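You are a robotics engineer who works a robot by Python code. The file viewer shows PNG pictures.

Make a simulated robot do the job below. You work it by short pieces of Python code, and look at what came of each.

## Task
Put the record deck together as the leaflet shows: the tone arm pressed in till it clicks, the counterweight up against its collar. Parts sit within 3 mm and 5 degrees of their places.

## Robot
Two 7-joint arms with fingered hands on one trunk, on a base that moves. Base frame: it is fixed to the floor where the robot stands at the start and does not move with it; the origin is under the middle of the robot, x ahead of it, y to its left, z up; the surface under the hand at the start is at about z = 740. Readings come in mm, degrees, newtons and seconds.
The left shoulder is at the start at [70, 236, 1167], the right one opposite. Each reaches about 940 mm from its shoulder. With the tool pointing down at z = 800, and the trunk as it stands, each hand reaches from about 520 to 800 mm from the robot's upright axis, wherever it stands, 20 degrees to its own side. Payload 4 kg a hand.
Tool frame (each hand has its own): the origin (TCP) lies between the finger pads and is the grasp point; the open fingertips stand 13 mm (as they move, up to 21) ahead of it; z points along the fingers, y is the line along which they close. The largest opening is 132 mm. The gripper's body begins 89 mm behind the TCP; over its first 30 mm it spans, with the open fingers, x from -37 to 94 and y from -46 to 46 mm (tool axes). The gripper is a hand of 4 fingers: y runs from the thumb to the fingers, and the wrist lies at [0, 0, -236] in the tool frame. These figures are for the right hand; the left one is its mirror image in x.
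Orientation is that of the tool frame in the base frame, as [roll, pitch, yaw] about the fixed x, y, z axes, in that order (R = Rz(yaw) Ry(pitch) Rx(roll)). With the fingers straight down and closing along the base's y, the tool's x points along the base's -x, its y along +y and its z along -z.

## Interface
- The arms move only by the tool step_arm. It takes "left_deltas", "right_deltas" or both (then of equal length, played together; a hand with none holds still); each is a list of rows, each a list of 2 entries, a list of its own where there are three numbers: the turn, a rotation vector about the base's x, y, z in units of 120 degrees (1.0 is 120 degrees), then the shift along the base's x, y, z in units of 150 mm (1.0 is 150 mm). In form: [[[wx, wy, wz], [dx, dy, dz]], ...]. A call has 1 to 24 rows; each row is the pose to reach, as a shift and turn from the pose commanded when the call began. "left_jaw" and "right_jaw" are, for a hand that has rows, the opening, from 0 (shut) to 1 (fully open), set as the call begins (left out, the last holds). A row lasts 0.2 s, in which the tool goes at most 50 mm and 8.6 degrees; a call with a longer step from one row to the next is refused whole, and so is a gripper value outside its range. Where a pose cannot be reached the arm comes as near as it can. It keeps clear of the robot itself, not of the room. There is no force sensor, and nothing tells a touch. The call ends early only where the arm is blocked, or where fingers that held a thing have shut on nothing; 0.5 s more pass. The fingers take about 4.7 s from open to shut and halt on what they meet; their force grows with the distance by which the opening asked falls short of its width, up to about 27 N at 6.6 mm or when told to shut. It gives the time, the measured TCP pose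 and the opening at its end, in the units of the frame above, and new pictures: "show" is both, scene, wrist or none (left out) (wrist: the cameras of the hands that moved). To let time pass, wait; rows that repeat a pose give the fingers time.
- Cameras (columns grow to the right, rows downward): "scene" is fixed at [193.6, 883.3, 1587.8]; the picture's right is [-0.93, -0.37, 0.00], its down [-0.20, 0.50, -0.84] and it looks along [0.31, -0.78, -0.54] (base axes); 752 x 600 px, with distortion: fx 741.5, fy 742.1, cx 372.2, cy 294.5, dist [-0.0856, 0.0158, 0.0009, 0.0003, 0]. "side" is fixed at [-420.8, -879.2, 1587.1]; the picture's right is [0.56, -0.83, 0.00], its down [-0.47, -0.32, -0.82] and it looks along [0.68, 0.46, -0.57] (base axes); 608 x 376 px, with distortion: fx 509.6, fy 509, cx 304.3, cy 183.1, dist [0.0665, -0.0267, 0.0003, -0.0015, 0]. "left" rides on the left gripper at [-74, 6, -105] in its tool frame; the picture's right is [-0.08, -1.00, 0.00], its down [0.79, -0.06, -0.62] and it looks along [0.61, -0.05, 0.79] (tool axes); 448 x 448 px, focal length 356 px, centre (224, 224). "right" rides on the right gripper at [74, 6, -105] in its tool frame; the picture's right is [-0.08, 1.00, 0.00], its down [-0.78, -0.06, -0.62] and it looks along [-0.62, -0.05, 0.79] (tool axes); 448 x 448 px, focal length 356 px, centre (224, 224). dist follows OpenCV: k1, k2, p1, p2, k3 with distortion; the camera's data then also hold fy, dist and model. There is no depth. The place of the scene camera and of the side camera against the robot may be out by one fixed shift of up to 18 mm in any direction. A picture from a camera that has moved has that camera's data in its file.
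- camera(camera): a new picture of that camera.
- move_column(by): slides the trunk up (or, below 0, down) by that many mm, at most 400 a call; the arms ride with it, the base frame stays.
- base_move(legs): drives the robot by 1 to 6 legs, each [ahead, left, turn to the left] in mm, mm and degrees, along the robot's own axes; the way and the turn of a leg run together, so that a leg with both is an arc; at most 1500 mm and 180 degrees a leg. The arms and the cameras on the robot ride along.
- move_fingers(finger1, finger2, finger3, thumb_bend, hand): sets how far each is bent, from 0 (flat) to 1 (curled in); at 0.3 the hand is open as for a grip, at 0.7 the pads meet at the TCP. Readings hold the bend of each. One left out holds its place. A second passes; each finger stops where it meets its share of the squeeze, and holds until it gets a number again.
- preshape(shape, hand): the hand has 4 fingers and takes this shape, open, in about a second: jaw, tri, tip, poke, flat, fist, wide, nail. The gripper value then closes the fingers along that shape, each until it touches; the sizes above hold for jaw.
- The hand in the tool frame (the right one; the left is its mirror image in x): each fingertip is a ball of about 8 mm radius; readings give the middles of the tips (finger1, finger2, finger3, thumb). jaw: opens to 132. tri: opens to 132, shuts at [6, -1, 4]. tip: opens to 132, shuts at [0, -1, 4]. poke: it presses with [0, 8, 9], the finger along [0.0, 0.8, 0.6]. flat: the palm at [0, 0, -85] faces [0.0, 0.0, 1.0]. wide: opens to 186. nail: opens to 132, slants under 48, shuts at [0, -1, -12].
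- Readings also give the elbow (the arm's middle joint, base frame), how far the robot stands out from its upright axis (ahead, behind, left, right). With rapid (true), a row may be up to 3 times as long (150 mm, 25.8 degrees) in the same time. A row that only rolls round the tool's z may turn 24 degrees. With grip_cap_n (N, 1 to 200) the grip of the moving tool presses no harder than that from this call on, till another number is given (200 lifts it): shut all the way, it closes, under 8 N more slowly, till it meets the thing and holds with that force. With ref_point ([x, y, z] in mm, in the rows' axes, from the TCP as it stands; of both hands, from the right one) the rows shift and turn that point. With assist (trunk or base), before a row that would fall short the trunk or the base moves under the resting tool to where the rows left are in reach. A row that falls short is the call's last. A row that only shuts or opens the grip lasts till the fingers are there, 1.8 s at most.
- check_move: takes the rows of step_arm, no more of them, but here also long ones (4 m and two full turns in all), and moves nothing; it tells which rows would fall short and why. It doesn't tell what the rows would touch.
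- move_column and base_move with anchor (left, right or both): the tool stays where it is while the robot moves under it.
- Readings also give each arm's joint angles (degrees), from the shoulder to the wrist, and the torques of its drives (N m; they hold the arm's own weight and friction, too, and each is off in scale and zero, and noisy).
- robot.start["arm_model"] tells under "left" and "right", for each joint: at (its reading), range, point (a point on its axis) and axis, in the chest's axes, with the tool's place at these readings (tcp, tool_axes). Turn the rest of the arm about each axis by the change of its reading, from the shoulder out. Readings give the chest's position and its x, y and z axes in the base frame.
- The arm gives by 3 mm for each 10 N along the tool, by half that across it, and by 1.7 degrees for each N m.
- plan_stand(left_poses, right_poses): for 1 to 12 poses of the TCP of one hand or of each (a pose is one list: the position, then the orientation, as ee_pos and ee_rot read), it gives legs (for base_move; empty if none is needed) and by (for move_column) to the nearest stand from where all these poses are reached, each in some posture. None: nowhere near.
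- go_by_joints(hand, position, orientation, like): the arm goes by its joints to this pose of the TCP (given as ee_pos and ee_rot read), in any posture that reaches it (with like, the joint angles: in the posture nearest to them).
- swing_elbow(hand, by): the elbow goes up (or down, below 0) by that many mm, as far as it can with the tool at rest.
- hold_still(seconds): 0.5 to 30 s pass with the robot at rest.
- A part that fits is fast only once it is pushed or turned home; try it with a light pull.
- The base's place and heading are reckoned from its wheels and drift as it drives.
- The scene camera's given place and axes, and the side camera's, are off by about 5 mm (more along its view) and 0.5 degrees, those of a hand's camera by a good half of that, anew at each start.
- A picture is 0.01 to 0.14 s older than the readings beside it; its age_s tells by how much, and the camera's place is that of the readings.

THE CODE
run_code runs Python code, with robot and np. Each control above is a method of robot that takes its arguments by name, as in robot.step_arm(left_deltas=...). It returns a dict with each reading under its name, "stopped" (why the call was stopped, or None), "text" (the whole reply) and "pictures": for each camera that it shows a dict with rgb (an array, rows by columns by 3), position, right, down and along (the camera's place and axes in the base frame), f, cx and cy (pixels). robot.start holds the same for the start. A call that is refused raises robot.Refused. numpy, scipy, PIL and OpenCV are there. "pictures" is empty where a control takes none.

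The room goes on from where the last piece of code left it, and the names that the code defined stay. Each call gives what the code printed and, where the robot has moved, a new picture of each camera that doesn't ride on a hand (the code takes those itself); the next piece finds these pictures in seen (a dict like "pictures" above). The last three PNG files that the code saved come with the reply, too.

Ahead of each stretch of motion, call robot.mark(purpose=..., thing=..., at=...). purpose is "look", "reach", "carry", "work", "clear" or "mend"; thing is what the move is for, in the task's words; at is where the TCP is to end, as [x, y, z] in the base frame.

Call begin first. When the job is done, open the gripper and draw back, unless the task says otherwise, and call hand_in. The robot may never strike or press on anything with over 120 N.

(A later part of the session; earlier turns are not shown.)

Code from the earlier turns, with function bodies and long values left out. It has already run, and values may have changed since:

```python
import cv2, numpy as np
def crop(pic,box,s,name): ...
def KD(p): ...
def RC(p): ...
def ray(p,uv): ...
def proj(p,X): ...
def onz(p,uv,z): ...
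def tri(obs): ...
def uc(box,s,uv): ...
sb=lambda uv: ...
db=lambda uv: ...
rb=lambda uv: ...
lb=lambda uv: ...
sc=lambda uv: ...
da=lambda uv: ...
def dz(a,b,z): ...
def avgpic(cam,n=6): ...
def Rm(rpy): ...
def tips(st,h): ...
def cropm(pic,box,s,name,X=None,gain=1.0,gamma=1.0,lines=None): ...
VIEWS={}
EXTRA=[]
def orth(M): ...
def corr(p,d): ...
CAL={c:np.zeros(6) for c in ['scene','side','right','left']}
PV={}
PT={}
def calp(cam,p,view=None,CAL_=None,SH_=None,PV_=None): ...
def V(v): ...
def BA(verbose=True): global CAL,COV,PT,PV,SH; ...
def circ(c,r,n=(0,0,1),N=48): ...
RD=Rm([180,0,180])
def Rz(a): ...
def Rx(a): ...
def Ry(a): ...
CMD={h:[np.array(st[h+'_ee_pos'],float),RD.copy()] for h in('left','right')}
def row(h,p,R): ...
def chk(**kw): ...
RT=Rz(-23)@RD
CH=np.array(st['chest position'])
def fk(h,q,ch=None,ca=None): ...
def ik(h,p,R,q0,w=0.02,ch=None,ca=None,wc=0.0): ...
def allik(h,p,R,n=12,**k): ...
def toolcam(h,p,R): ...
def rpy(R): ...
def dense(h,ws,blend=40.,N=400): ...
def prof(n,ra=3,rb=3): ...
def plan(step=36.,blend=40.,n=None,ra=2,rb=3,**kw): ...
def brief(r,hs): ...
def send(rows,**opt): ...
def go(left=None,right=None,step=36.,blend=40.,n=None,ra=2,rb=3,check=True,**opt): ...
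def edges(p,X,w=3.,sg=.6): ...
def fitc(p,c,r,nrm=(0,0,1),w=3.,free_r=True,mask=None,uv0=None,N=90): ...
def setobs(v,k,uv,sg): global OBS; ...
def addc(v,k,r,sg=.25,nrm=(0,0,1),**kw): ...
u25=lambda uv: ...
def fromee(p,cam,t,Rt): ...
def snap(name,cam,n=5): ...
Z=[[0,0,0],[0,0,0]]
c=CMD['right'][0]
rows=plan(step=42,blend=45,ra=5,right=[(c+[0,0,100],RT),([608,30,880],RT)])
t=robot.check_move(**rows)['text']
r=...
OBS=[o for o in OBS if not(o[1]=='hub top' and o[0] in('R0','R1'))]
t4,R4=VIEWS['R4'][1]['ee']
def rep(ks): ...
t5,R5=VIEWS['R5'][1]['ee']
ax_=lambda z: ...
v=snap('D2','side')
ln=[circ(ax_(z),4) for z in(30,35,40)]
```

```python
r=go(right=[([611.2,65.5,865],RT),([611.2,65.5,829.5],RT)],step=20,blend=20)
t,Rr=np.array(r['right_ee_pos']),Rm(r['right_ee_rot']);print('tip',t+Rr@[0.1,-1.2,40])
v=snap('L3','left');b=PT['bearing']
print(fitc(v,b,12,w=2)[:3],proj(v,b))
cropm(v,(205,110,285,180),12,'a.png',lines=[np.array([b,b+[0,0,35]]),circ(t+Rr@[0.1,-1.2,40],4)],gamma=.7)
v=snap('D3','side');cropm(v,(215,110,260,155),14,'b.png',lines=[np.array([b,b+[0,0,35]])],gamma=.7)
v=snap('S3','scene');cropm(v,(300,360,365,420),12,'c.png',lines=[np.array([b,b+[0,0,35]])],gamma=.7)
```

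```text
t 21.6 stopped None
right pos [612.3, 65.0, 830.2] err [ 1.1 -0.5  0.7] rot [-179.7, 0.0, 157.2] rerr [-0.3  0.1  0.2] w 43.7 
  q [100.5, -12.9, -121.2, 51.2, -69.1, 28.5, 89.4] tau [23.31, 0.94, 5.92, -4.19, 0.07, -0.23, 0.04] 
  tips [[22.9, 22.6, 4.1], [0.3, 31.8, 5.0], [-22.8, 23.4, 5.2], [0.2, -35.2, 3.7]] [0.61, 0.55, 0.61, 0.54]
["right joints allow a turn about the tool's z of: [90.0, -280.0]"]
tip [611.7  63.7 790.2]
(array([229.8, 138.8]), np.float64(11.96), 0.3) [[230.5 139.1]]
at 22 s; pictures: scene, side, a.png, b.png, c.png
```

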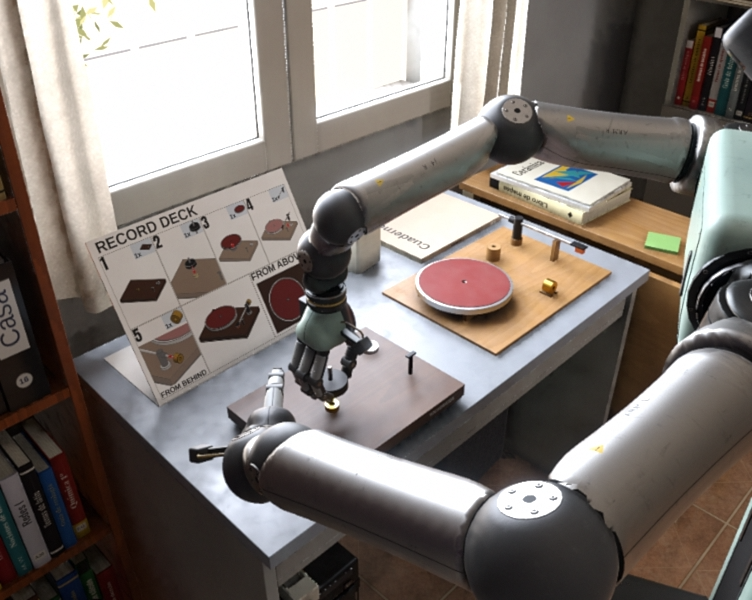

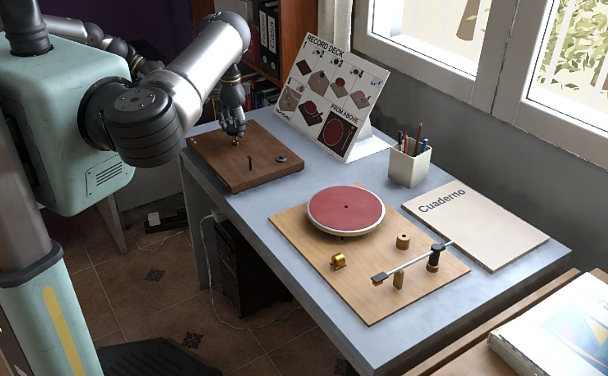

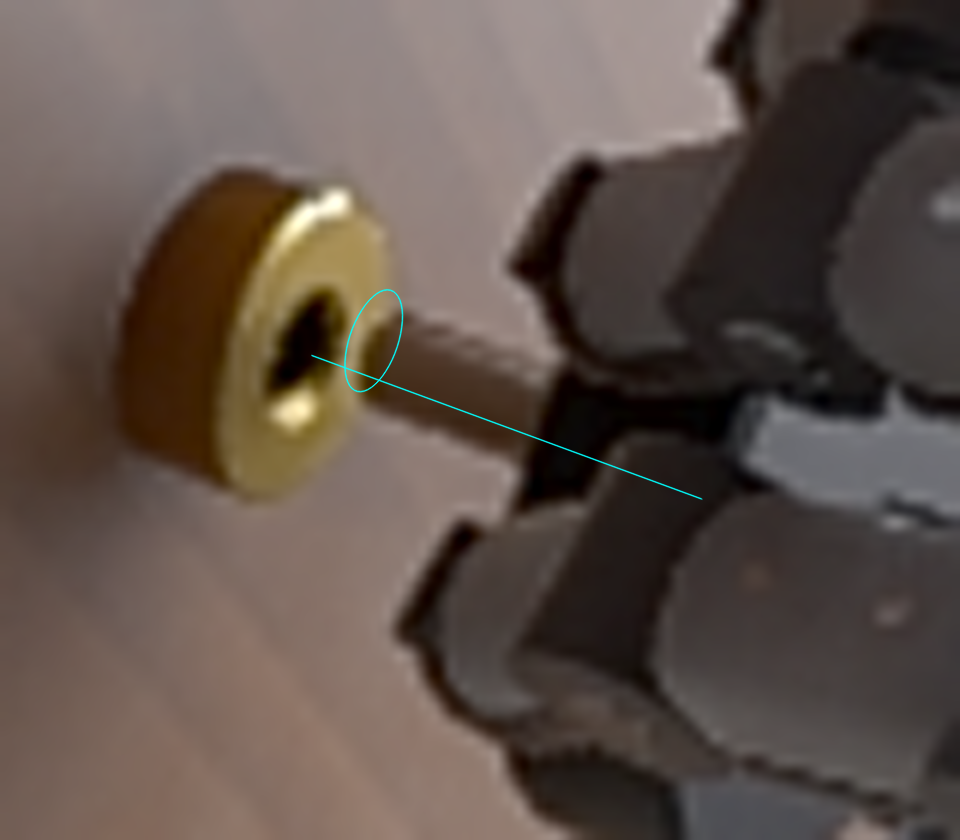

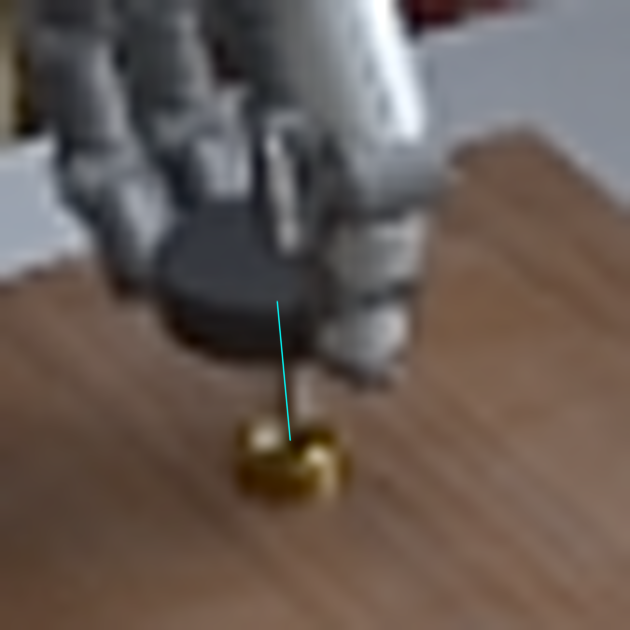

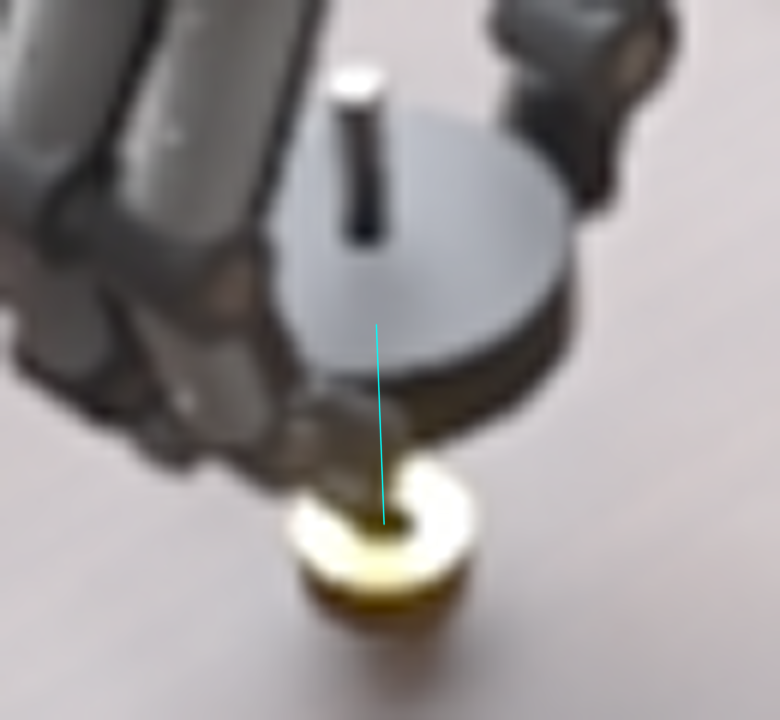

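```python
r=go(right=[([609.1,66.9,827.5],RT),([609.1,66.9,818],RT)],step=3,blend=1.5,ra=0,rb=1)
t,Rr=np.array(r['right_ee_pos']),Rm(r['right_ee_rot']);print('tip',t+Rr@[0.1,-1.2,40])
v=snap('L3','left')
cropm(v,(205,110,285,180),10,'a.png',lines=[np.array([b,b+[0,0,35]])],gamma=.7)
v=snap('R6','right');print(fitc(v,t+[0,0,30],2.7,uv0=(224.7,266.5))[:3]);cropm(v,(100,80,350,330),3,'b.png')
```

```text
t 22.9 stopped None
right pos [609.5, 66.0, 818.4] err [ 0.4 -0.9  0.4] rot [-179.8, 0.1, 157.1] rerr [-0.2 -0.   0.1] w 43.7 
  q [99.2, -12.9, -121.1, 51.5, -68.4, 27.1, 90.0] tau [22.23, 1.51, 5.57, -3.0, -0.31, 0.17, 0.06] 
  tips [[22.9, 22.6, 4.1], [-0.6, 33.8, 5.2], [-22.8, 23.4, 5.2], [0.2, -35.2, 3.7]] [0.61, 0.55, 0.61, 0.55]
["right joints allow a turn about the tool's z of: [90.0, -280.0]"]
tip [609.   64.8 778.4]
(array([225., 266.]), np.float64(2.67), 0.11)
at 23 s; pictures: scene, side, a.png, b.png
```

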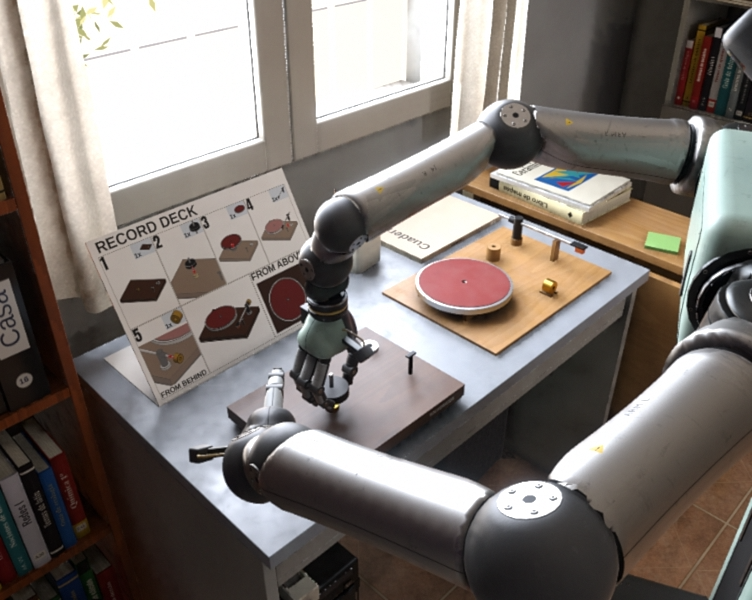

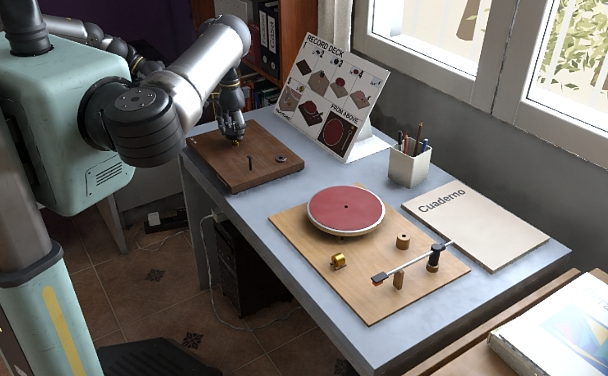

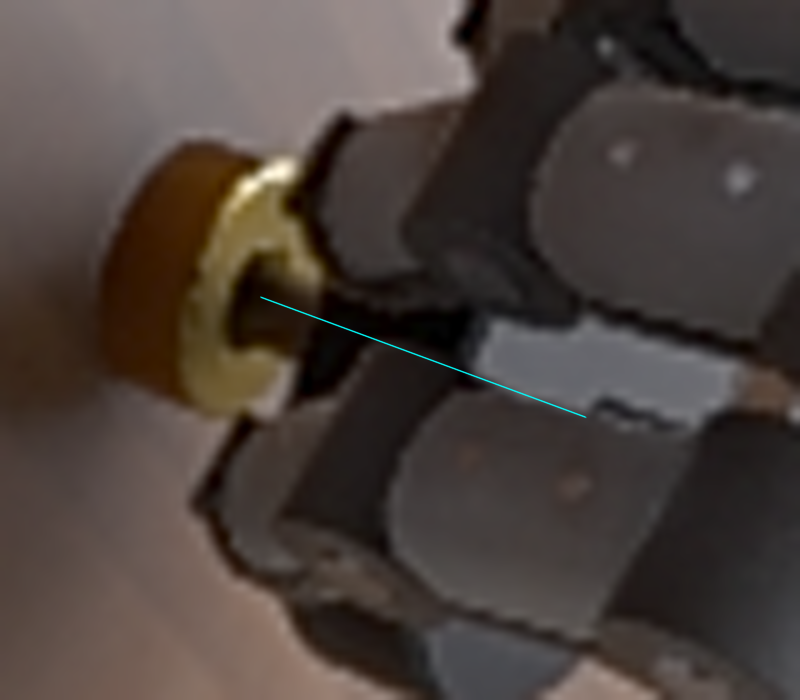

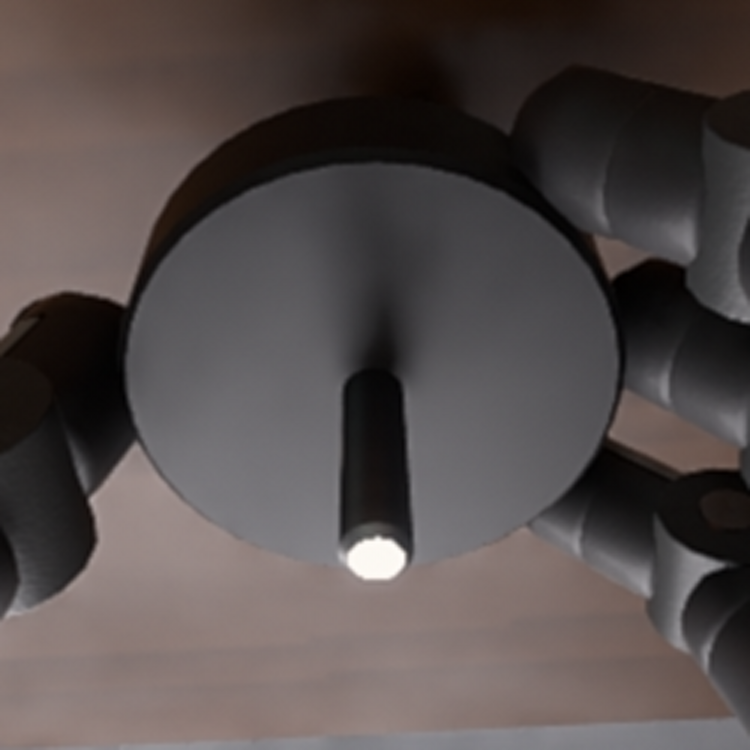

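```python
r=go(right=[([609.1,67.0,794.3],RT)],step=6,ra=1,rb=3)
t,Rr=np.array(r['right_ee_pos']),Rm(r['right_ee_rot'])
v=snap('L3','left')
cropm(v,(195,95,285,185),10,'a.png',lines=[np.array([b,b+[0,0,35]])],gamma=.6)
v=snap('R6','right');print(fitc(v,t+[0,0,30],2.7,uv0=(224.7,266.5))[:3]);cropm(v,(0,0,448,448),2,'b.png')
```

```text
t 24.5 stopped None
right pos [610.4, 67.2, 798.0] err [1.3 0.2 3.7] rot [-179.8, 0.1, 157.1] rerr [-0.2 -0.   0.1] w 43.8 
  q [97.7, -13.9, -124.3, 50.4, -65.3, 28.1, 91.2] tau [19.32, 0.83, 4.41, -3.28, 0.26, -0.03, 0.04] 
  tips [[22.9, 22.6, 4.1], [0.1, 31.4, 5.7], [-22.8, 23.4, 5.2], [0.2, -35.2, 3.7]] [0.61, 0.55, 0.61, 0.54]
["right joints allow a turn about the tool's z of: [100.0, -280.0]"]
(array([223.9, 268.3]), np.float64(2.67), 0.1)
at 25 s; pictures: scene, side, a.png, b.png
```

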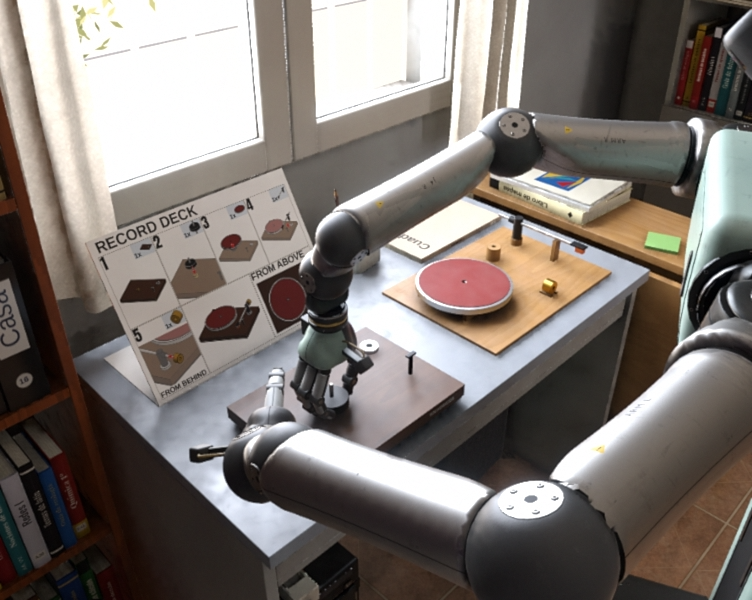

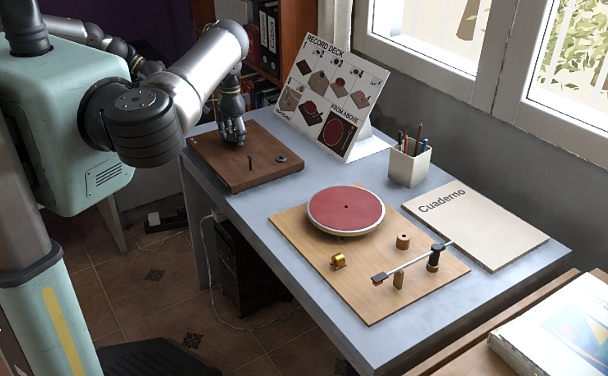

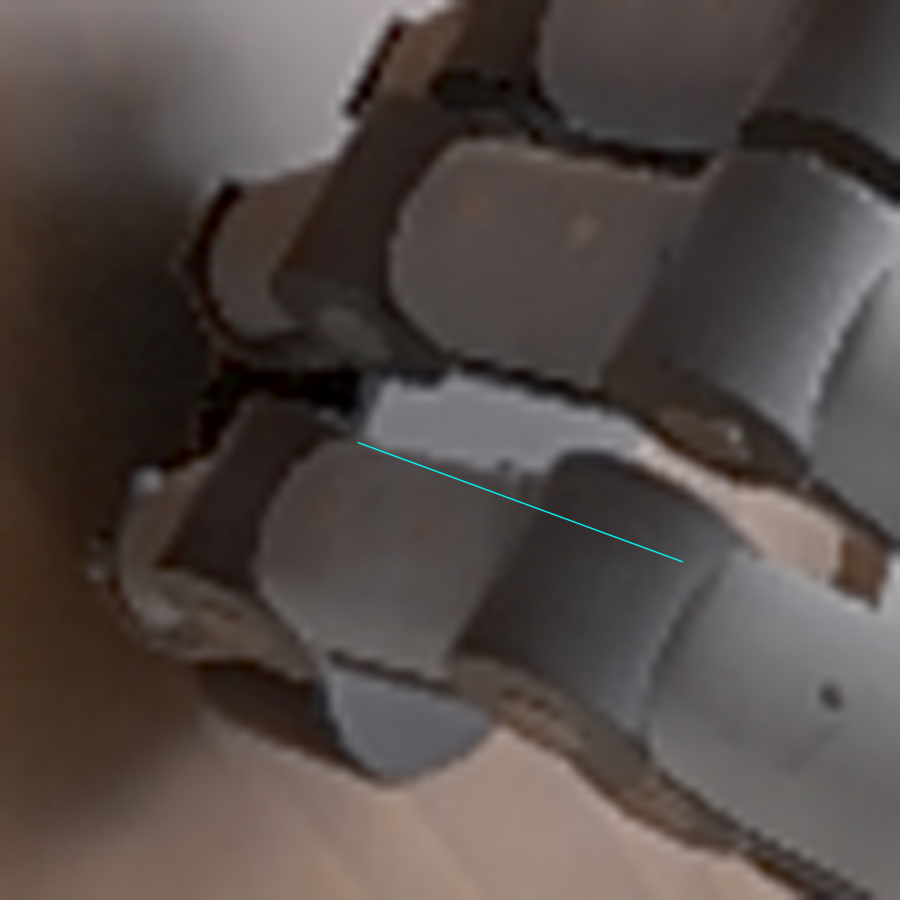

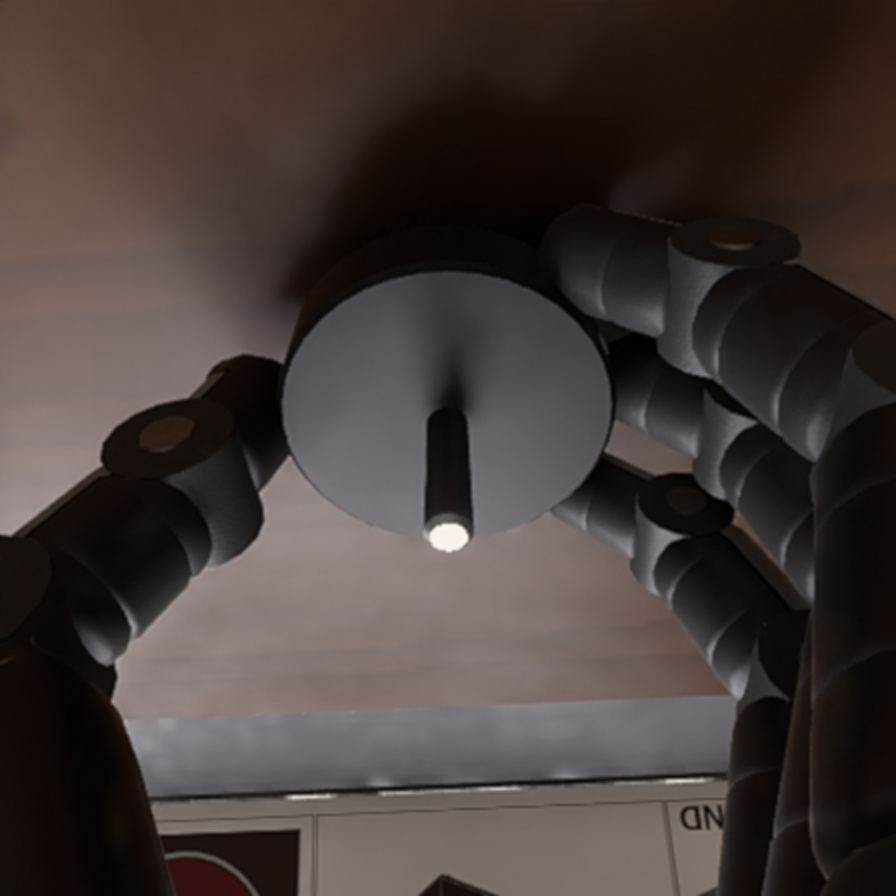

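```python
HUBXY=np.array([609.5,65.5])
C=PT['mat'].copy()
for nme,o in {'A':[(V('L1'),u25((707,538)))],'B':[(V('L1'),u25((777,404)))],'A_s':[(V('S'),uc((405,205),7,(423,812)))],'C_d':[(V('D'),uc((300,175),7,(290,466)))]}.items():
    p=onz(*o[0],745.5)-C;print(nme,p,np.hypot(*p[:2]),np.degrees(np.arctan2(p[1],p[0])))
Sx=snap('S4','scene');Dx=snap('D4','side')
ln=[circ([C[0],C[1],z],100,N=120) for z in(779.5,765.5)]
cropm(V('L1'),(270,145,350,255),9,'a.png',lines=ln)
# lower edge height from the near arcs
for vn in['L1','S','D','R2','R1']:
    v=V(vn);d=v['position'][:2]-C[:2];a0=np.arctan2(d[1],d[0]);a=a0+np.radians(np.linspace(-35,35,60))
    for z0 in(779.5,766):
        z=z0
        for it in range(2):
            X=np.c_[C[0]+100*np.cos(a),C[1]+100*np.sin(a),np.full(60,z)];E,n,ok=edges(v,X,1.6)
            if ok.sum()<5: break
            e=((E-proj(v,X))*n).sum(1);g=((proj(v,X+[0,0,1])-proj(v,X))*n).sum(1);z+=np.median((e/g)[ok])
        print(vn,z0,round(z,1),ok.sum())
for dz_ in (0,-80):
 for th in (55,):
  for ya in (-22,-18,6):
    for c in ([516,-382,772],[516,-382,850],[610,66,850],[610,66,807]):
        u=Rz(ya)@[0,1,0]
        a=ik('left',np.array(c)+97*u,Rz(ya)@Rx(-th)@RD,np.array([100,0,-110,70,-40,20,-90.]),wc=3,ch=CH+[0,0,dz_])
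        b_=ik('right',np.array(c)-97*u,Rz(ya)@Rx(th)@RD,np.array([100,30,-120,70,-40,20,60.]),wc=3,ch=CH+[0,0,dz_])
        print(dz_,th,ya,c,'L',a[0].round(),round(a[1]),round(a[2]),'R',b_[0].round(),round(b_[1]),round(b_[2]))
```

```text
A [-33.3  66.8 -35.7] 74.68375702183411 116.51489876597859
B [ 81.   19.8 -35.7] 83.4063787235217 13.698301790000382
A_s [-28.8  83.8 -35.7] 88.62662638880609 108.95933598146053
C_d [-85.3 -39.6 -35.7] 94.0994687699477 -155.08060027205946
L1 779.5 782.1 57
L1 766 768.0 60
S 779.5 779.7 60
S 766 768.1 60
D 779.5 780.5 54
D 766 768.9 60
R2 779.5 781.5 20
R2 766 768.9 20
R1 779.5 779.8 20
R1 766 767.3 10
0 55 -22 [516, -382, 772] L [  74.  -21. -126.   23.   -7.   58. -109.] 1 2 R [  73.   81. -109.   74.  -28.   57.   34.] 0 38
0 55 -22 [516, -382, 850] L [  84.  -13. -115.   41.  -20.   51. -114.] 0 10 R [  86.   87. -107.   80.  -46.   55.   29.] 0 38
0 55 -22 [610, 66, 850] L [  90.   23. -133.   42.  -13.   84. -132.] 0 14 R [  80.   49. -102.  107.  -19.    2.   74.] 0 37
0 55 -22 [610, 66, 807] L [  83.   21. -133.   34.   -7.   85. -130.] 0 14 R [  75.   47. -103.  103.  -16.    3.   70.] 0 41
0 55 -18 [516, -382, 772] L [  76.  -14. -116.   37.  -18.   46. -118.] 0 9 R [  75.   77. -110.   68.  -34.   62.   27.] 0 37
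0 55 -18 [516, -382, 850] L [  84.   -9. -109.   50.  -24.   41. -116.] 0 14 R [  88.   82. -109.   73.  -53.   59.   21.] 0 31
0 55 -18 [610, 66, 850] L [  92.   28. -129.   49.  -21.   77. -136.] 0 18 R [  81.   48. -102.  103.  -21.    8.   71.] 0 41
0 55 -18 [610, 66, 807] L [  86.   25. -130.   43.  -16.   78. -135.] 0 17 R [  76.   46. -103.   99.  -18.    9.   67.] 0 44
0 55 6 [516, -382, 772] L [  72.    3. -105.   77.  -17.   -0. -107.] 0 26 R [  73.   52. -133.   30.   15.   96.   55.] 0 14
0 55 6 [516, -382, 850] L [  80.    5. -102.   85.  -21.   -2.  -99.] 0 28 R [  95.   53. -147.   42.  -31.   95.   17.] 5 0
0 55 6 [610, 66, 850] L [  87.   54. -108.   86.  -28.   39. -126.] 0 39 R [  84.   33. -103.   72.  -34.   43.   50.] 0 44
0 55 6 [610, 66, 807] L [  82.   51. -109.   82.  -24.   40. -128.] 0 38 R [  80.   31. -104.   68.  -32.   44.   47.] 0 43
-80 55 -22 [516, -382, 772] L [  84.  -13. -115.   41.  -20.   51. -114.] 0 10 R [  87.   87. -107.   80.  -47.   55.   29.] 0 37
-80 55 -22 [516, -382, 850] L [  92.  -10. -109.   49.  -24.   50. -111.] 0 13 R [  99.   89. -104.   82.  -64.   53.   26.] 0 20
-80 55 -22 [610, 66, 850] L [ 100.   26. -133.   50.  -19.   84. -132.] 0 14 R [  90.   51. -101.  112.  -26.    4.   82.] 0 32
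-80 55 -22 [610, 66, 807] L [  95.   25. -133.   46.  -17.   84. -133.] 0 14 R [  85.   50. -102.  110.  -22.    3.   78.] 0 34
-80 55 -18 [516, -382, 772] L [  84.   -8. -109.   50.  -24.   41. -116.] 0 15 R [  88.   82. -109.   74.  -53.   59.   21.] 0 31
-80 55 -18 [516, -382, 850] L [  91.   -5. -105.   57.  -27.   41. -111.] 0 18 R [ 106.   84. -113.   76.  -68.   57.   18.] 0 16
-80 55 -18 [610, 66, 850] L [ 101.   31. -129.   56.  -27.   78. -135.] 0 18 R [  90.   50. -100.  108.  -26.   10.   79.] 0 36
-80 55 -18 [610, 66, 807] L [  96.   29. -129.   53.  -24.   77. -136.] 0 18 R [  85.   49. -101.  106.  -23.    9.   75.] 0 38
-80 55 6 [516, -382, 772] L [  80.    5. -102.   85.  -22.   -2.  -99.] 0 28 R [  95.   53. -147.   42.  -31.   95.   17.] 6 0
-80 55 6 [516, -382, 850] L [ 89.   6. -99.  90. -26.  -0. -91.] 0 29 R [ 111.   56. -147.   51.  -69.   86.   -9.] 23 0
-80 55 6 [610, 66, 850] L [  95.   57. -105.   91.  -35.   41. -122.] 0 42 R [  92.   36. -102.   77.  -38.   45.   55.] 0 45
-80 55 6 [610, 66, 807] L [  90.   55. -107.   89.  -31.   40. -125.] 0 40 R [  88.   35. -103.   75.  -36.   44.   52.] 0 44
at 25 s; pictures: a.png
```

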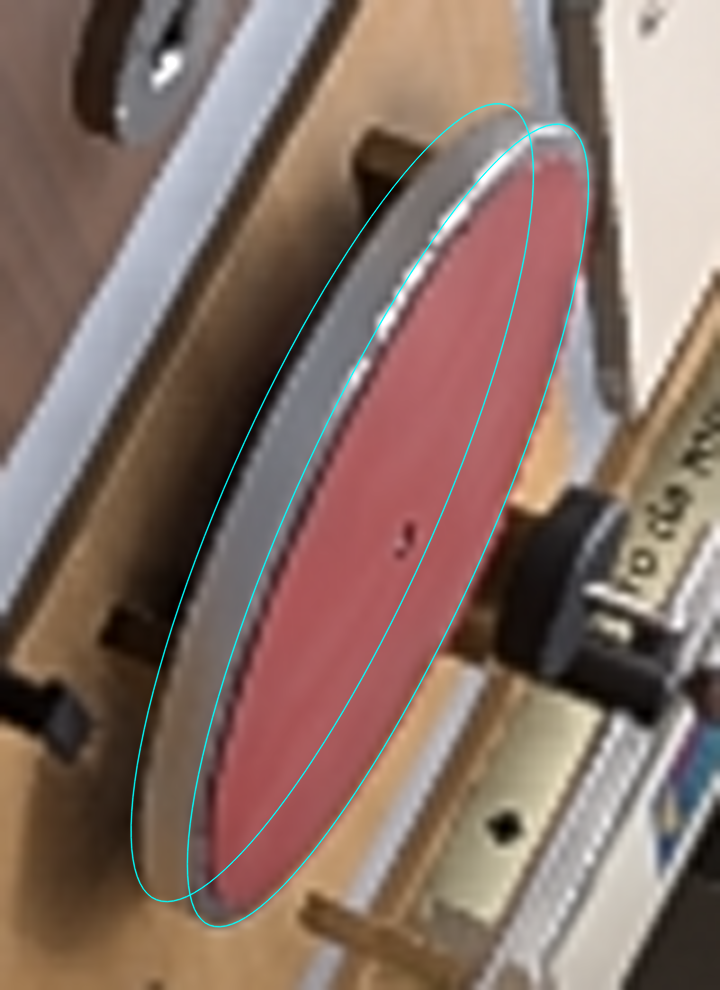

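```python
robot.mark(purpose='clear',thing='hub with spindle',at=[606,45,870])
r=send({'right_deltas':[Z]},right_jaw=70/132)
r=go(right=[([609.1,67,850],RT),([604,35,880],RT)],step=26,blend=20,rb=1)
v=snap('R7','right');cropm(v,(0,0,448,448),2,'a.png',X=[b+[0,0,14],b+[0,0,41]])
v=snap('L4','left');cropm(v,(195,85,305,205),8,'b.png',lines=[circ(b+[0,0,z],27.5) for z in(0,14)],gamma=.6)
```

```text
t 26.2 stopped None
right pos [609.3, 66.5, 794.0] err [ 0.2 -0.5 -0.3] rot [-179.7, 0.0, 157.2] rerr [-0.3  0.1  0.2] w 70.5 
  q [97.5, -14.0, -124.4, 50.3, -65.2, 28.0, 91.1] tau [23.33, 1.56, 6.0, -3.52, 0.03, -0.06, 0.07] 
  tips [[23.2, 43.5, 5.5], [0.2, 43.0, 4.8], [-22.8, 42.0, 6.7], [-0.6, -45.2, 4.5]] [0.49, 0.49, 0.49, 0.48]
["right joints allow a turn about the tool's z of: [100.0, -280.0]"]
t 27.8 stopped None
right pos [603.7, 33.5, 880.4] err [-0.3 -1.5  0.4] rot [-179.8, 0.0, 157.2] rerr [-0.2  0.1  0.2] w 70.6 
  q [106.9, -5.5, -117.5, 62.3, -71.5, 28.0, 91.2] tau [22.66, 1.69, 5.76, -4.27, -0.05, -0.07, -0.01] 
  tips [[23.2, 43.5, 5.5], [0.0, 42.6, 5.9], [-22.8, 42.0, 6.7], [-0.6, -45.2, 4.5]] [0.49, 0.49, 0.49, 0.49]
["right joints allow a turn about the tool's z of: [90.0, -290.0]"]
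at 28 s; pictures: scene, side, a.png, b.png
```

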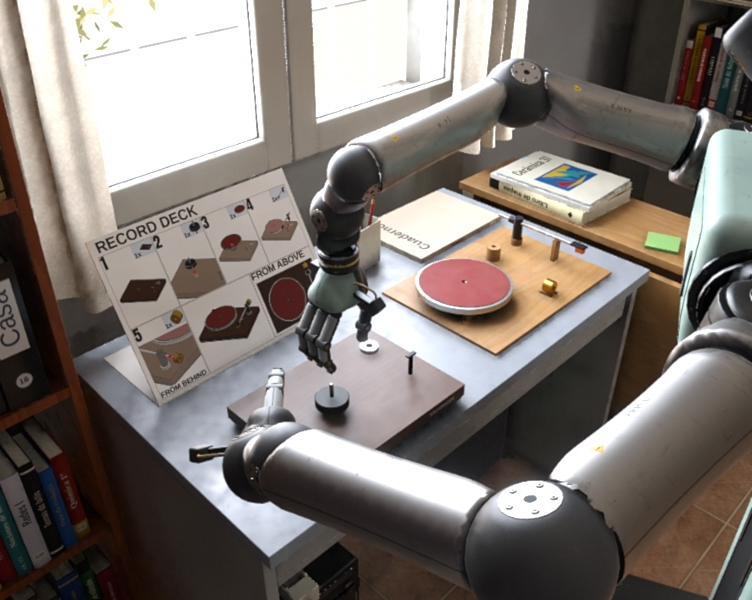

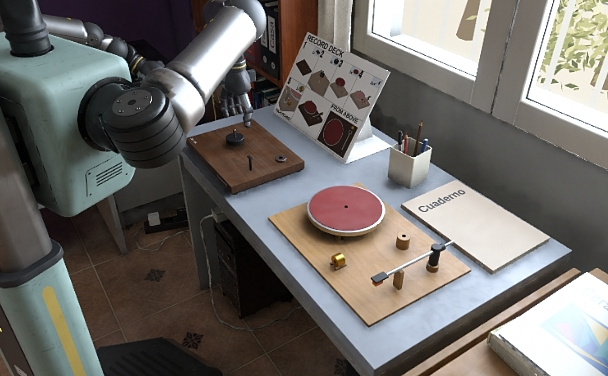

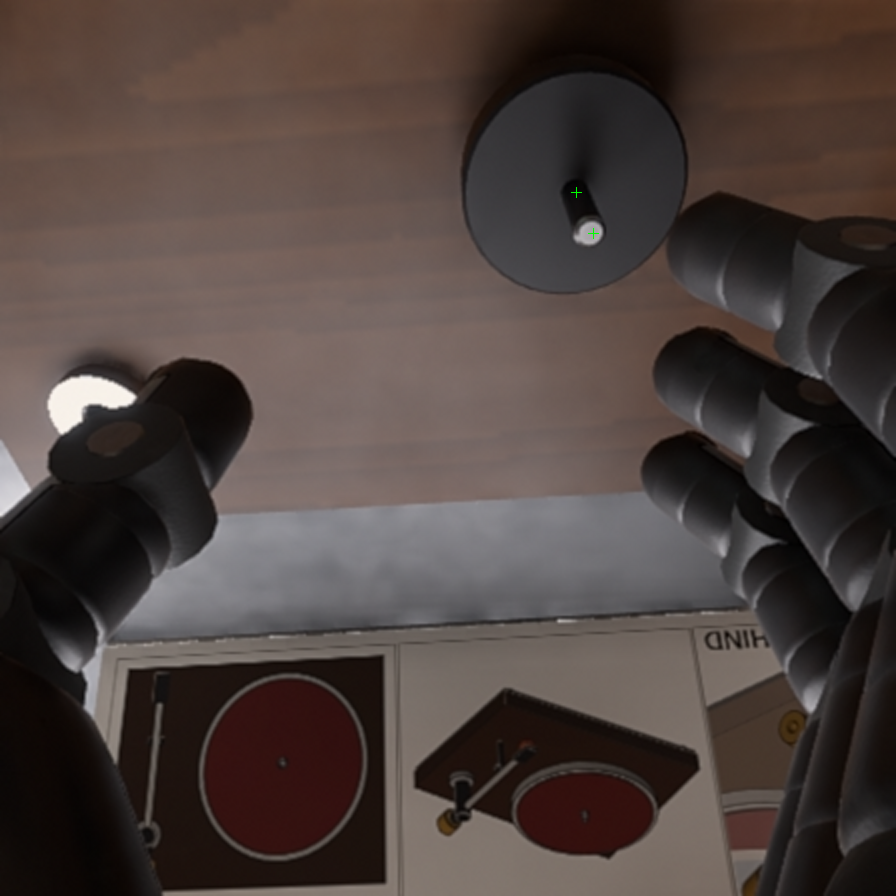

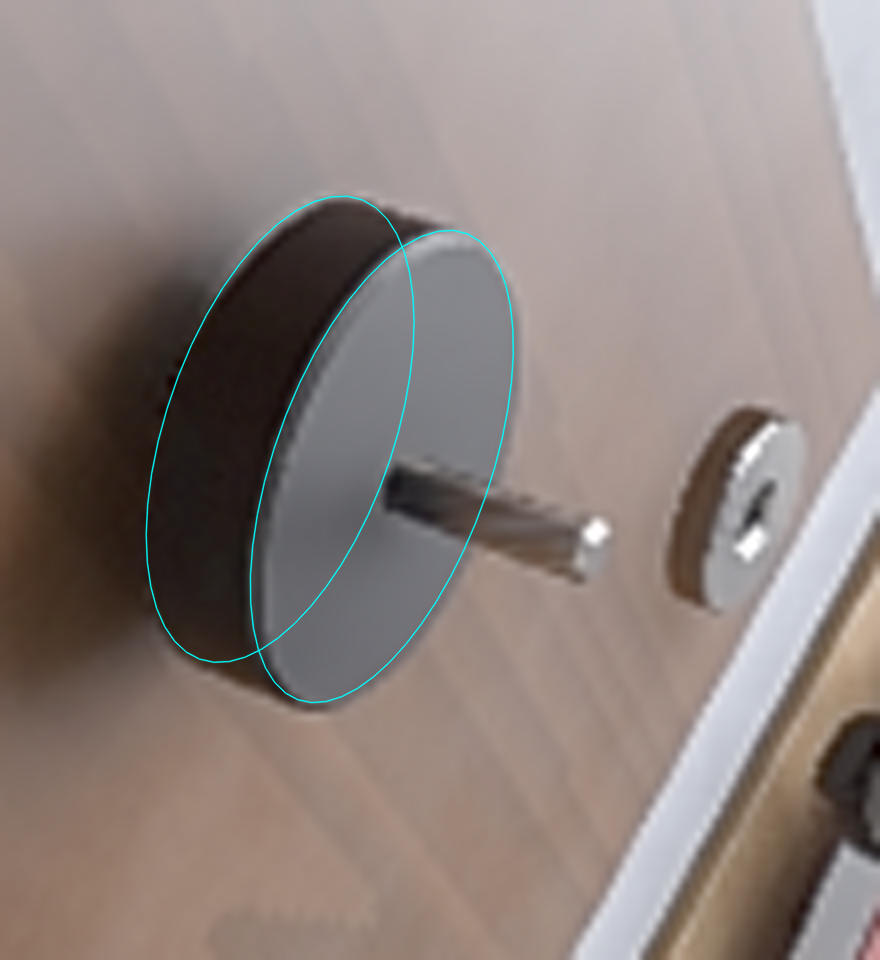

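```python
snap('S5','scene');snap('D5','side')
PT['sp2']=b+[0,0,41]
addc('R7','sp2',2.7,w=1.5,sg=.4);setobs('L4','sp2',uc((195,85),8,(595,548)),.5)
addc('L4','socket',17.5,w=1.5,sg=.5)
YA=-19;U=Rz(YA)@np.array([0,1.,0]);RPR=Rz(YA)@Rx(55)@RD;RPL=Rz(YA)@Rx(-55)@RD
def gp(c,side,dr=0,z=0):
    if side=='right': return np.array([c[0],c[1],781.0+z])-U*(91.0+dr)
    return np.array([c[0],c[1],779.5+z])+U*(93.3+dr)
robot.mark(purpose='reach',thing='platter',at=gp(C,'right').tolist())
rows=plan(step=38,blend=60,right=[(gp(C,'right',14,95),RPR),(gp(C,'right',14,35),RPR)],left=[([588,60,912],Rz(8)@Rx(-55)@RD),(gp(C,'left',14,105),RPL),(gp(C,'left',14,35),RPL)])
A=np.array([x[1] for x in rows['left_deltas']])*150+CMD['left'][0];B=np.array([x[1] for x in rows['right_deltas']])*150+CMD['right'][0]
print(len(A),np.linalg.norm(A-B,axis=1).round())
t=robot.check_move(**rows)['text'];print(t)
# the whole platter route
Cb=np.array([*HUBXY,0])
seq=lambda s,R:[(gp(C,s,14,95),R),(gp(C,s,14,0),R),(gp(C,s,-2,0),R),(gp(C,s,-2,85),R),(gp(Cb,s,-2,85),R),(gp(Cb,s,-2,30),R),(gp(Cb,s,25,30),R),(gp(Cb,s,40,100),R)]
t2=chk(right=seq('right',RPR),left=seq('left',RPL))['text']
if 'fall short' not in t+t2:
    r=send(rows,left_jaw=28/132,right_jaw=28/132)
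    ln=[circ([C[0],C[1],z],rr,N=120) for z,rr in((781.3,94),(768,100))]
    v=snap('R8','right');cropm(v,(0,0,448,448),2,'a.png',X=list(tips(r,'right'))+list(tips(r,'left')),lines=ln)
    v=snap('L5','left');cropm(v,(0,0,448,448),2,'b.png',X=list(tips(r,'right'))+list(tips(r,'left')),lines=ln)
```

```text
R7 sp2 [294.8 116.2] d [-1.4 -0.3] r 2.63 e 0.03 84
L4 socket [289.  148.6] d [-0.3 -0.1] r 16.97 e 0.26 71
19 [215. 214. 213. 212. 212. 211. 210. 209. 208. 207. 206. 206. 205. 205. 204. 208. 212. 212. 212.]
every row is in reach
left fingertips at the last pose, as now bent (base frame): [[584.0, -251.0, 752.0], [562.0, -244.0, 752.0], [541.0, -236.0, 752.0], [534.0, -324.0, 875.0]]
right fingertips at the last pose, as now bent (base frame): [[470.0, -447.0, 848.0], [492.0, -454.0, 848.0], [513.0, -461.0, 848.0], [475.0, -503.0, 777.0]]
every row is in reach
left fingertips at the last pose, as now bent (base frame): [[686.0, 221.0, 817.0], [664.0, 228.0, 817.0], [642.0, 236.0, 817.0], [636.0, 148.0, 940.0]]
right fingertips at the last pose, as now bent (base frame): [[555.0, -24.0, 913.0], [577.0, -30.0, 913.0], [598.0, -38.0, 913.0], [560.0, -80.0, 842.0]]
t 32.7 stopped None
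right pos [482.0, -482.6, 817.9] err [ 0.1 -1.1  1.9] rot [125.1, 0.0, 161.0] rerr [-0.1  0.   0. ] w 27.4 
  q [89.0, 81.7, -117.6, 73.4, -41.2, 60.1, 26.0] tau [11.79, -0.33, 7.86, -1.36, 0.61, 0.67, 0.05] 
  tips [[22.6, 22.0, 5.1], [0.7, 22.4, 5.7], [-23.0, 22.0, 5.1], [0.5, -23.0, 4.0]] [0.62, 0.61, 0.61, 0.62]
left pos [552.7, -280.3, 815.6] err [1.7 0.4 1.1] rot [-125.0, -0.1, 160.9] rerr [ 0.   0.1 -0.1] w 28.3 
  q [82.0, -9.5, -116.2, 46.9, -15.7, 45.1, -112.6] tau [22.12, -0.53, 6.63, -0.84, 1.43, 0.33, -0.05] 
  tips [[-23.1, 21.6, 5.0], [-0.2, 21.9, 5.1], [23.6, 22.3, 4.8], [-0.1, -24.6, 4.2]] [0.62, 0.62, 0.62, 0.61]
["left joints allow a turn about the tool's z of: [100.0, -170.0]", "right joints allow a turn about the tool's z of: [160.0, -210.0]"]
at 33 s; pictures: scene, side, a.png, b.png
```

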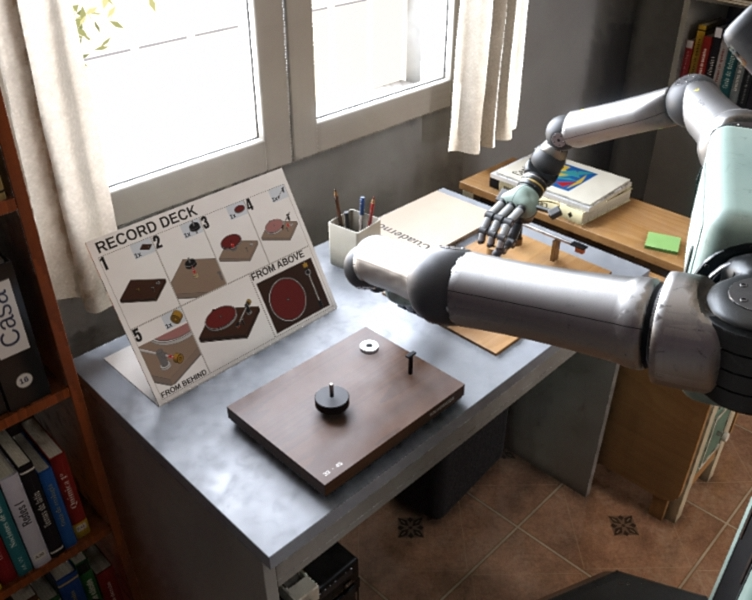

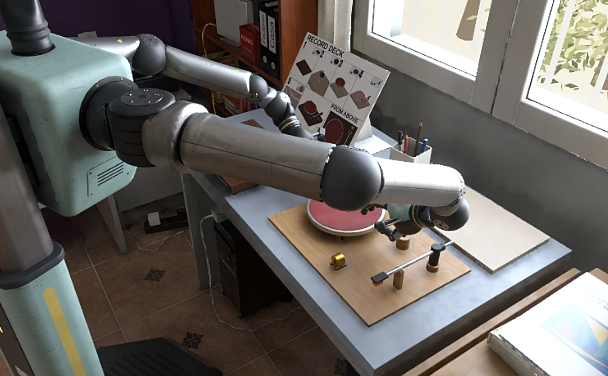

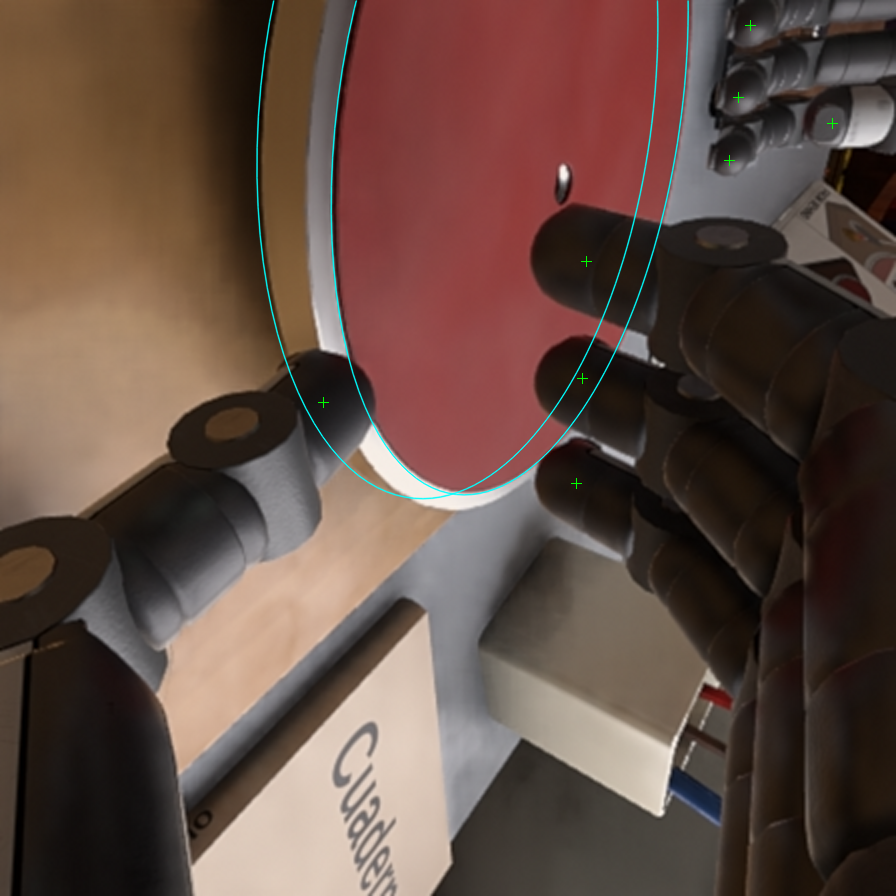

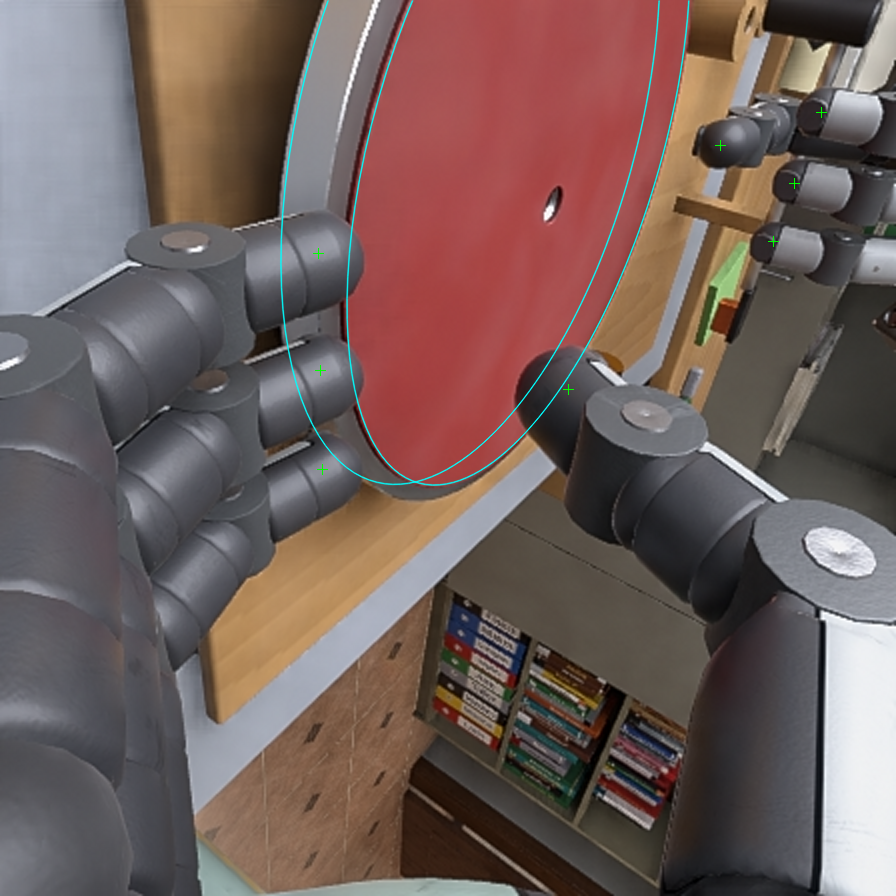

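```python
def ontool(vn,uv,x):
    t,R=VIEWS[vn][1]['ee'];o,d=ray(V(vn),uv);o=R.T@(o-t);d=R.T@d;return o+d*(x-o[0])/d[0]
u2=lambda uv:uc((0,0),2,uv)
for nme,vn,uv,uve,x in [('R thumb dist','R8',(231,425),(168,441),10.5),('R thumb mid','R8',(18,574),(113,548),12),('R f1 dist','R8',(722,238),(786,246),32),('L f dist','L5',(185,241),(126,248),-32),('L f mid','L5',(-3,353),(84,338),-33),('L thumb dist','L5',(646,414),(707,432),-10.5),('L thumb mid','L5',(839,550),(752,522),-12)]:
    p=ontool(vn,u2(uv),x);rad=np.linalg.norm(ontool(vn,u2(uve),x)-p);R=VIEWS[vn][1]['ee'][1]
    print(nme,p,round(rad,1),'lowest rel TCP',round((R@p)[2]-rad,1))
for h in('left','right'): print(h,tips(r,h)[:,2]-r[h+'_ee_pos'][2])
setobs('R8','platter hole',u2((563.5,183)),.4);setobs('L5','platter hole',u2((553,204)),.4);setobs('L5','tray c2',u2((222,722)),.7)
addc('R8','mat',94,w=2,sg=.4,mask=lambda E,X:(E[:,1]<100)|((E[:,0]<200)&(E[:,1]<170))|((E[:,1]>220)&(E[:,0]<260)))
addc('L5','mat',94,w=2,sg=.4,mask=lambda E,X:(E[:,1]<100)|((E[:,0]>250)&(E[:,1]<168))|((E[:,1]>212)&(E[:,0]<256)))
BA(False);rep(['mat','platter hole','sp2','bearing','socket','tray c2'])
```

```text
R thumb dist [ 10.5 -32.  -15.6] 9.0 lowest rel TCP -26.2
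R thumb mid [ 12.  -49.2 -44.5] 10.4 lowest rel TCP -25.1
R f1 dist [ 32.   36.2 -12. ] 7.6 lowest rel TCP 29.0
L f dist [-32.   36.4 -14.6] 7.5 lowest rel TCP -29.0
L f mid [-33.   45.4 -46.9] 7.9 lowest rel TCP -18.2
L thumb dist [-10.5 -31.9 -17.7] 9.4 lowest rel TCP 26.8
L thumb mid [-12.  -49.2 -46.8] 10.4 lowest rel TCP 56.7
left [-20.6 -20.9 -21.   17.7]
right [ 15.1  15.   15.1 -21.1]
R8 mat [281.1  89.7] d [ 1.5 -2.3] r 94.87 e 0.17 34
L5 mat [276.4 101. ] d [ 0.9 -1.1] r 95.31 e 0.1 40
{'right': array([-1.4 , -0.03,  7.9 , -0.17, -0.01,  0.02]), 'left': array([ 1.62,  2.74,  0.77, -0.33,  0.23,  0.18])}
{'L1': [-0.18, -0.22, -0.11, 0.01, -0.02, -0.0], 'R3': [-0.07, -0.79, -0.02, 0.03, -0.0, -0.0], 'R5': [-0.04, -0.29, -0.05, 0.02, 0.0, -0.0], 'L2': [0.25, 0.31, 0.06, -0.04, 0.03, 0.01], 'R7': [0.02, 0.08, 0.02, -0.0, 0.0, 0.0], 'L4': [0.05, 0.05, -0.0, -0.0, 0.01, 0.0], 'R8': [-0.21, 0.36, 0.16, -0.03, -0.02, -0.0], 'L5': [-0.03, 0.05, 0.1, -0.0, -0.0, 0.01]}
mat [515.84, -382.18, 781.71] {'S': (-0.0, -0.1), 'D': (0.2, 0.1), 'R0': (0.2, -0.0), 'R8': (0.0, 0.8), 'L5': (-0.2, 0.5)}
platter hole [515.98, -382.15, 781.87] {'S': (0.0, 0.3), 'D': (-0.4, 0.4), 'R0': (-0.2, 0.1), 'L1': (0.1, 0.0), 'R8': (-0.1, -0.6), 'L5': (0.2, -0.4)}
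sp2 [608.79, 64.46, 827.49] {'R7': (0.0, 0.0), 'L4': (-0.1, 0.0)}
bearing [608.79, 64.95, 786.59] {'D': (-0.0, -0.4), 'S': (0.1, 0.1), 'L1': (0.0, -0.2), 'R5': (-0.0, -0.0), 'L2': (0.1, 0.1)}
socket [613.73, -105.61, 783.99] {'D': (0.4, -0.1), 'S': (0.0, 0.1), 'L1': (0.2, 0.2), 'R5': (0.0, -0.0), 'L4': (0.2, -0.0)}
tray c2 [404.54, -214.88, 747.0] {'S': (0.2, 0.3), 'D': (-0.2, -0.3), 'L0': (0.1, -0.0), 'L1': (0.2, 0.0), 'L5': (-0.1, -0.2)}
at 33 s; pictures: none, as the robot has not moved
```

```python
C=PT['mat'].copy();eR=np.array([0.1,-0.7,0]);eL=np.array([1.3,0.3,0])
r=go(right=[(gp(C,'right',14,-1.9)-eR,RPR),(gp(C,'right',-4,-1.9)-eR,RPR)],left=[(gp(C,'left',14,-.3)-eL,RPL),(gp(C,'left',-6.3,-.3)-eL,RPL)],step=8,blend=8,ra=1,rb=4)
ln=[circ([C[0],C[1],z],rr,N=120) for z,rr in((781.7,94),(768.3,100))]
v=snap('R9','right');cropm(v,(0,0,448,448),2,'a.png',X=list(tips(r,'right'))+list(tips(r,'left')),lines=ln,gamma=.7)
v=snap('L6','left');cropm(v,(0,0,448,448),2,'b.png',X=list(tips(r,'right'))+list(tips(r,'left')),lines=ln)
for h in('left','right'): T=tips(r,h);print(h,np.linalg.norm(T[:,:2]-C[:2],axis=1),T[:,2])
```

```text
t 35.1 stopped None
left pos [543.9, -300.7, 780.9] err [ 1.  -0.5  1.7] rot [-125.0, -0.2, 161.0] rerr [0.1 0.2 0. ] w 28.3 
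  q [77.3, -14.6, -118.6, 38.9, -14.1, 46.4, -113.4] tau [21.18, -3.8, 5.66, -1.09, 1.28, 0.47, 0.07] 
  tips [[-23.1, 21.6, 5.0], [-0.2, 21.9, 5.1], [23.6, 22.3, 4.8], [-0.1, -24.6, 4.2]] [0.62, 0.62, 0.62, 0.61]
right pos [489.0, -463.4, 778.1] err [ 1.6  0.3 -1. ] rot [125.1, 0.0, 161.0] rerr [-0.1  0.   0. ] w 27.5 
  q [79.5, 79.2, -114.2, 73.8, -30.2, 58.3, 31.8] tau [10.03, 2.7, 7.87, -1.22, 0.82, 0.66, 0.14] 
  tips [[22.6, 22.0, 5.1], [0.7, 22.4, 5.7], [-23.0, 22.0, 5.1], [0.2, -23.2, 4.2]] [0.62, 0.61, 0.61, 0.62]
["left joints allow a turn about the tool's z of: [90.0, -100.0]", "right joints allow a turn about the tool's z of: [150.0, -220.0]"]
left [97.2 94.6 97.9 68.6] [760.3 760.  760.  798.6]
right [72.  68.  72.8 95.4] [793.2 793.1 793.2 756.7]
at 35 s; pictures: scene, side, a.png, b.png
```

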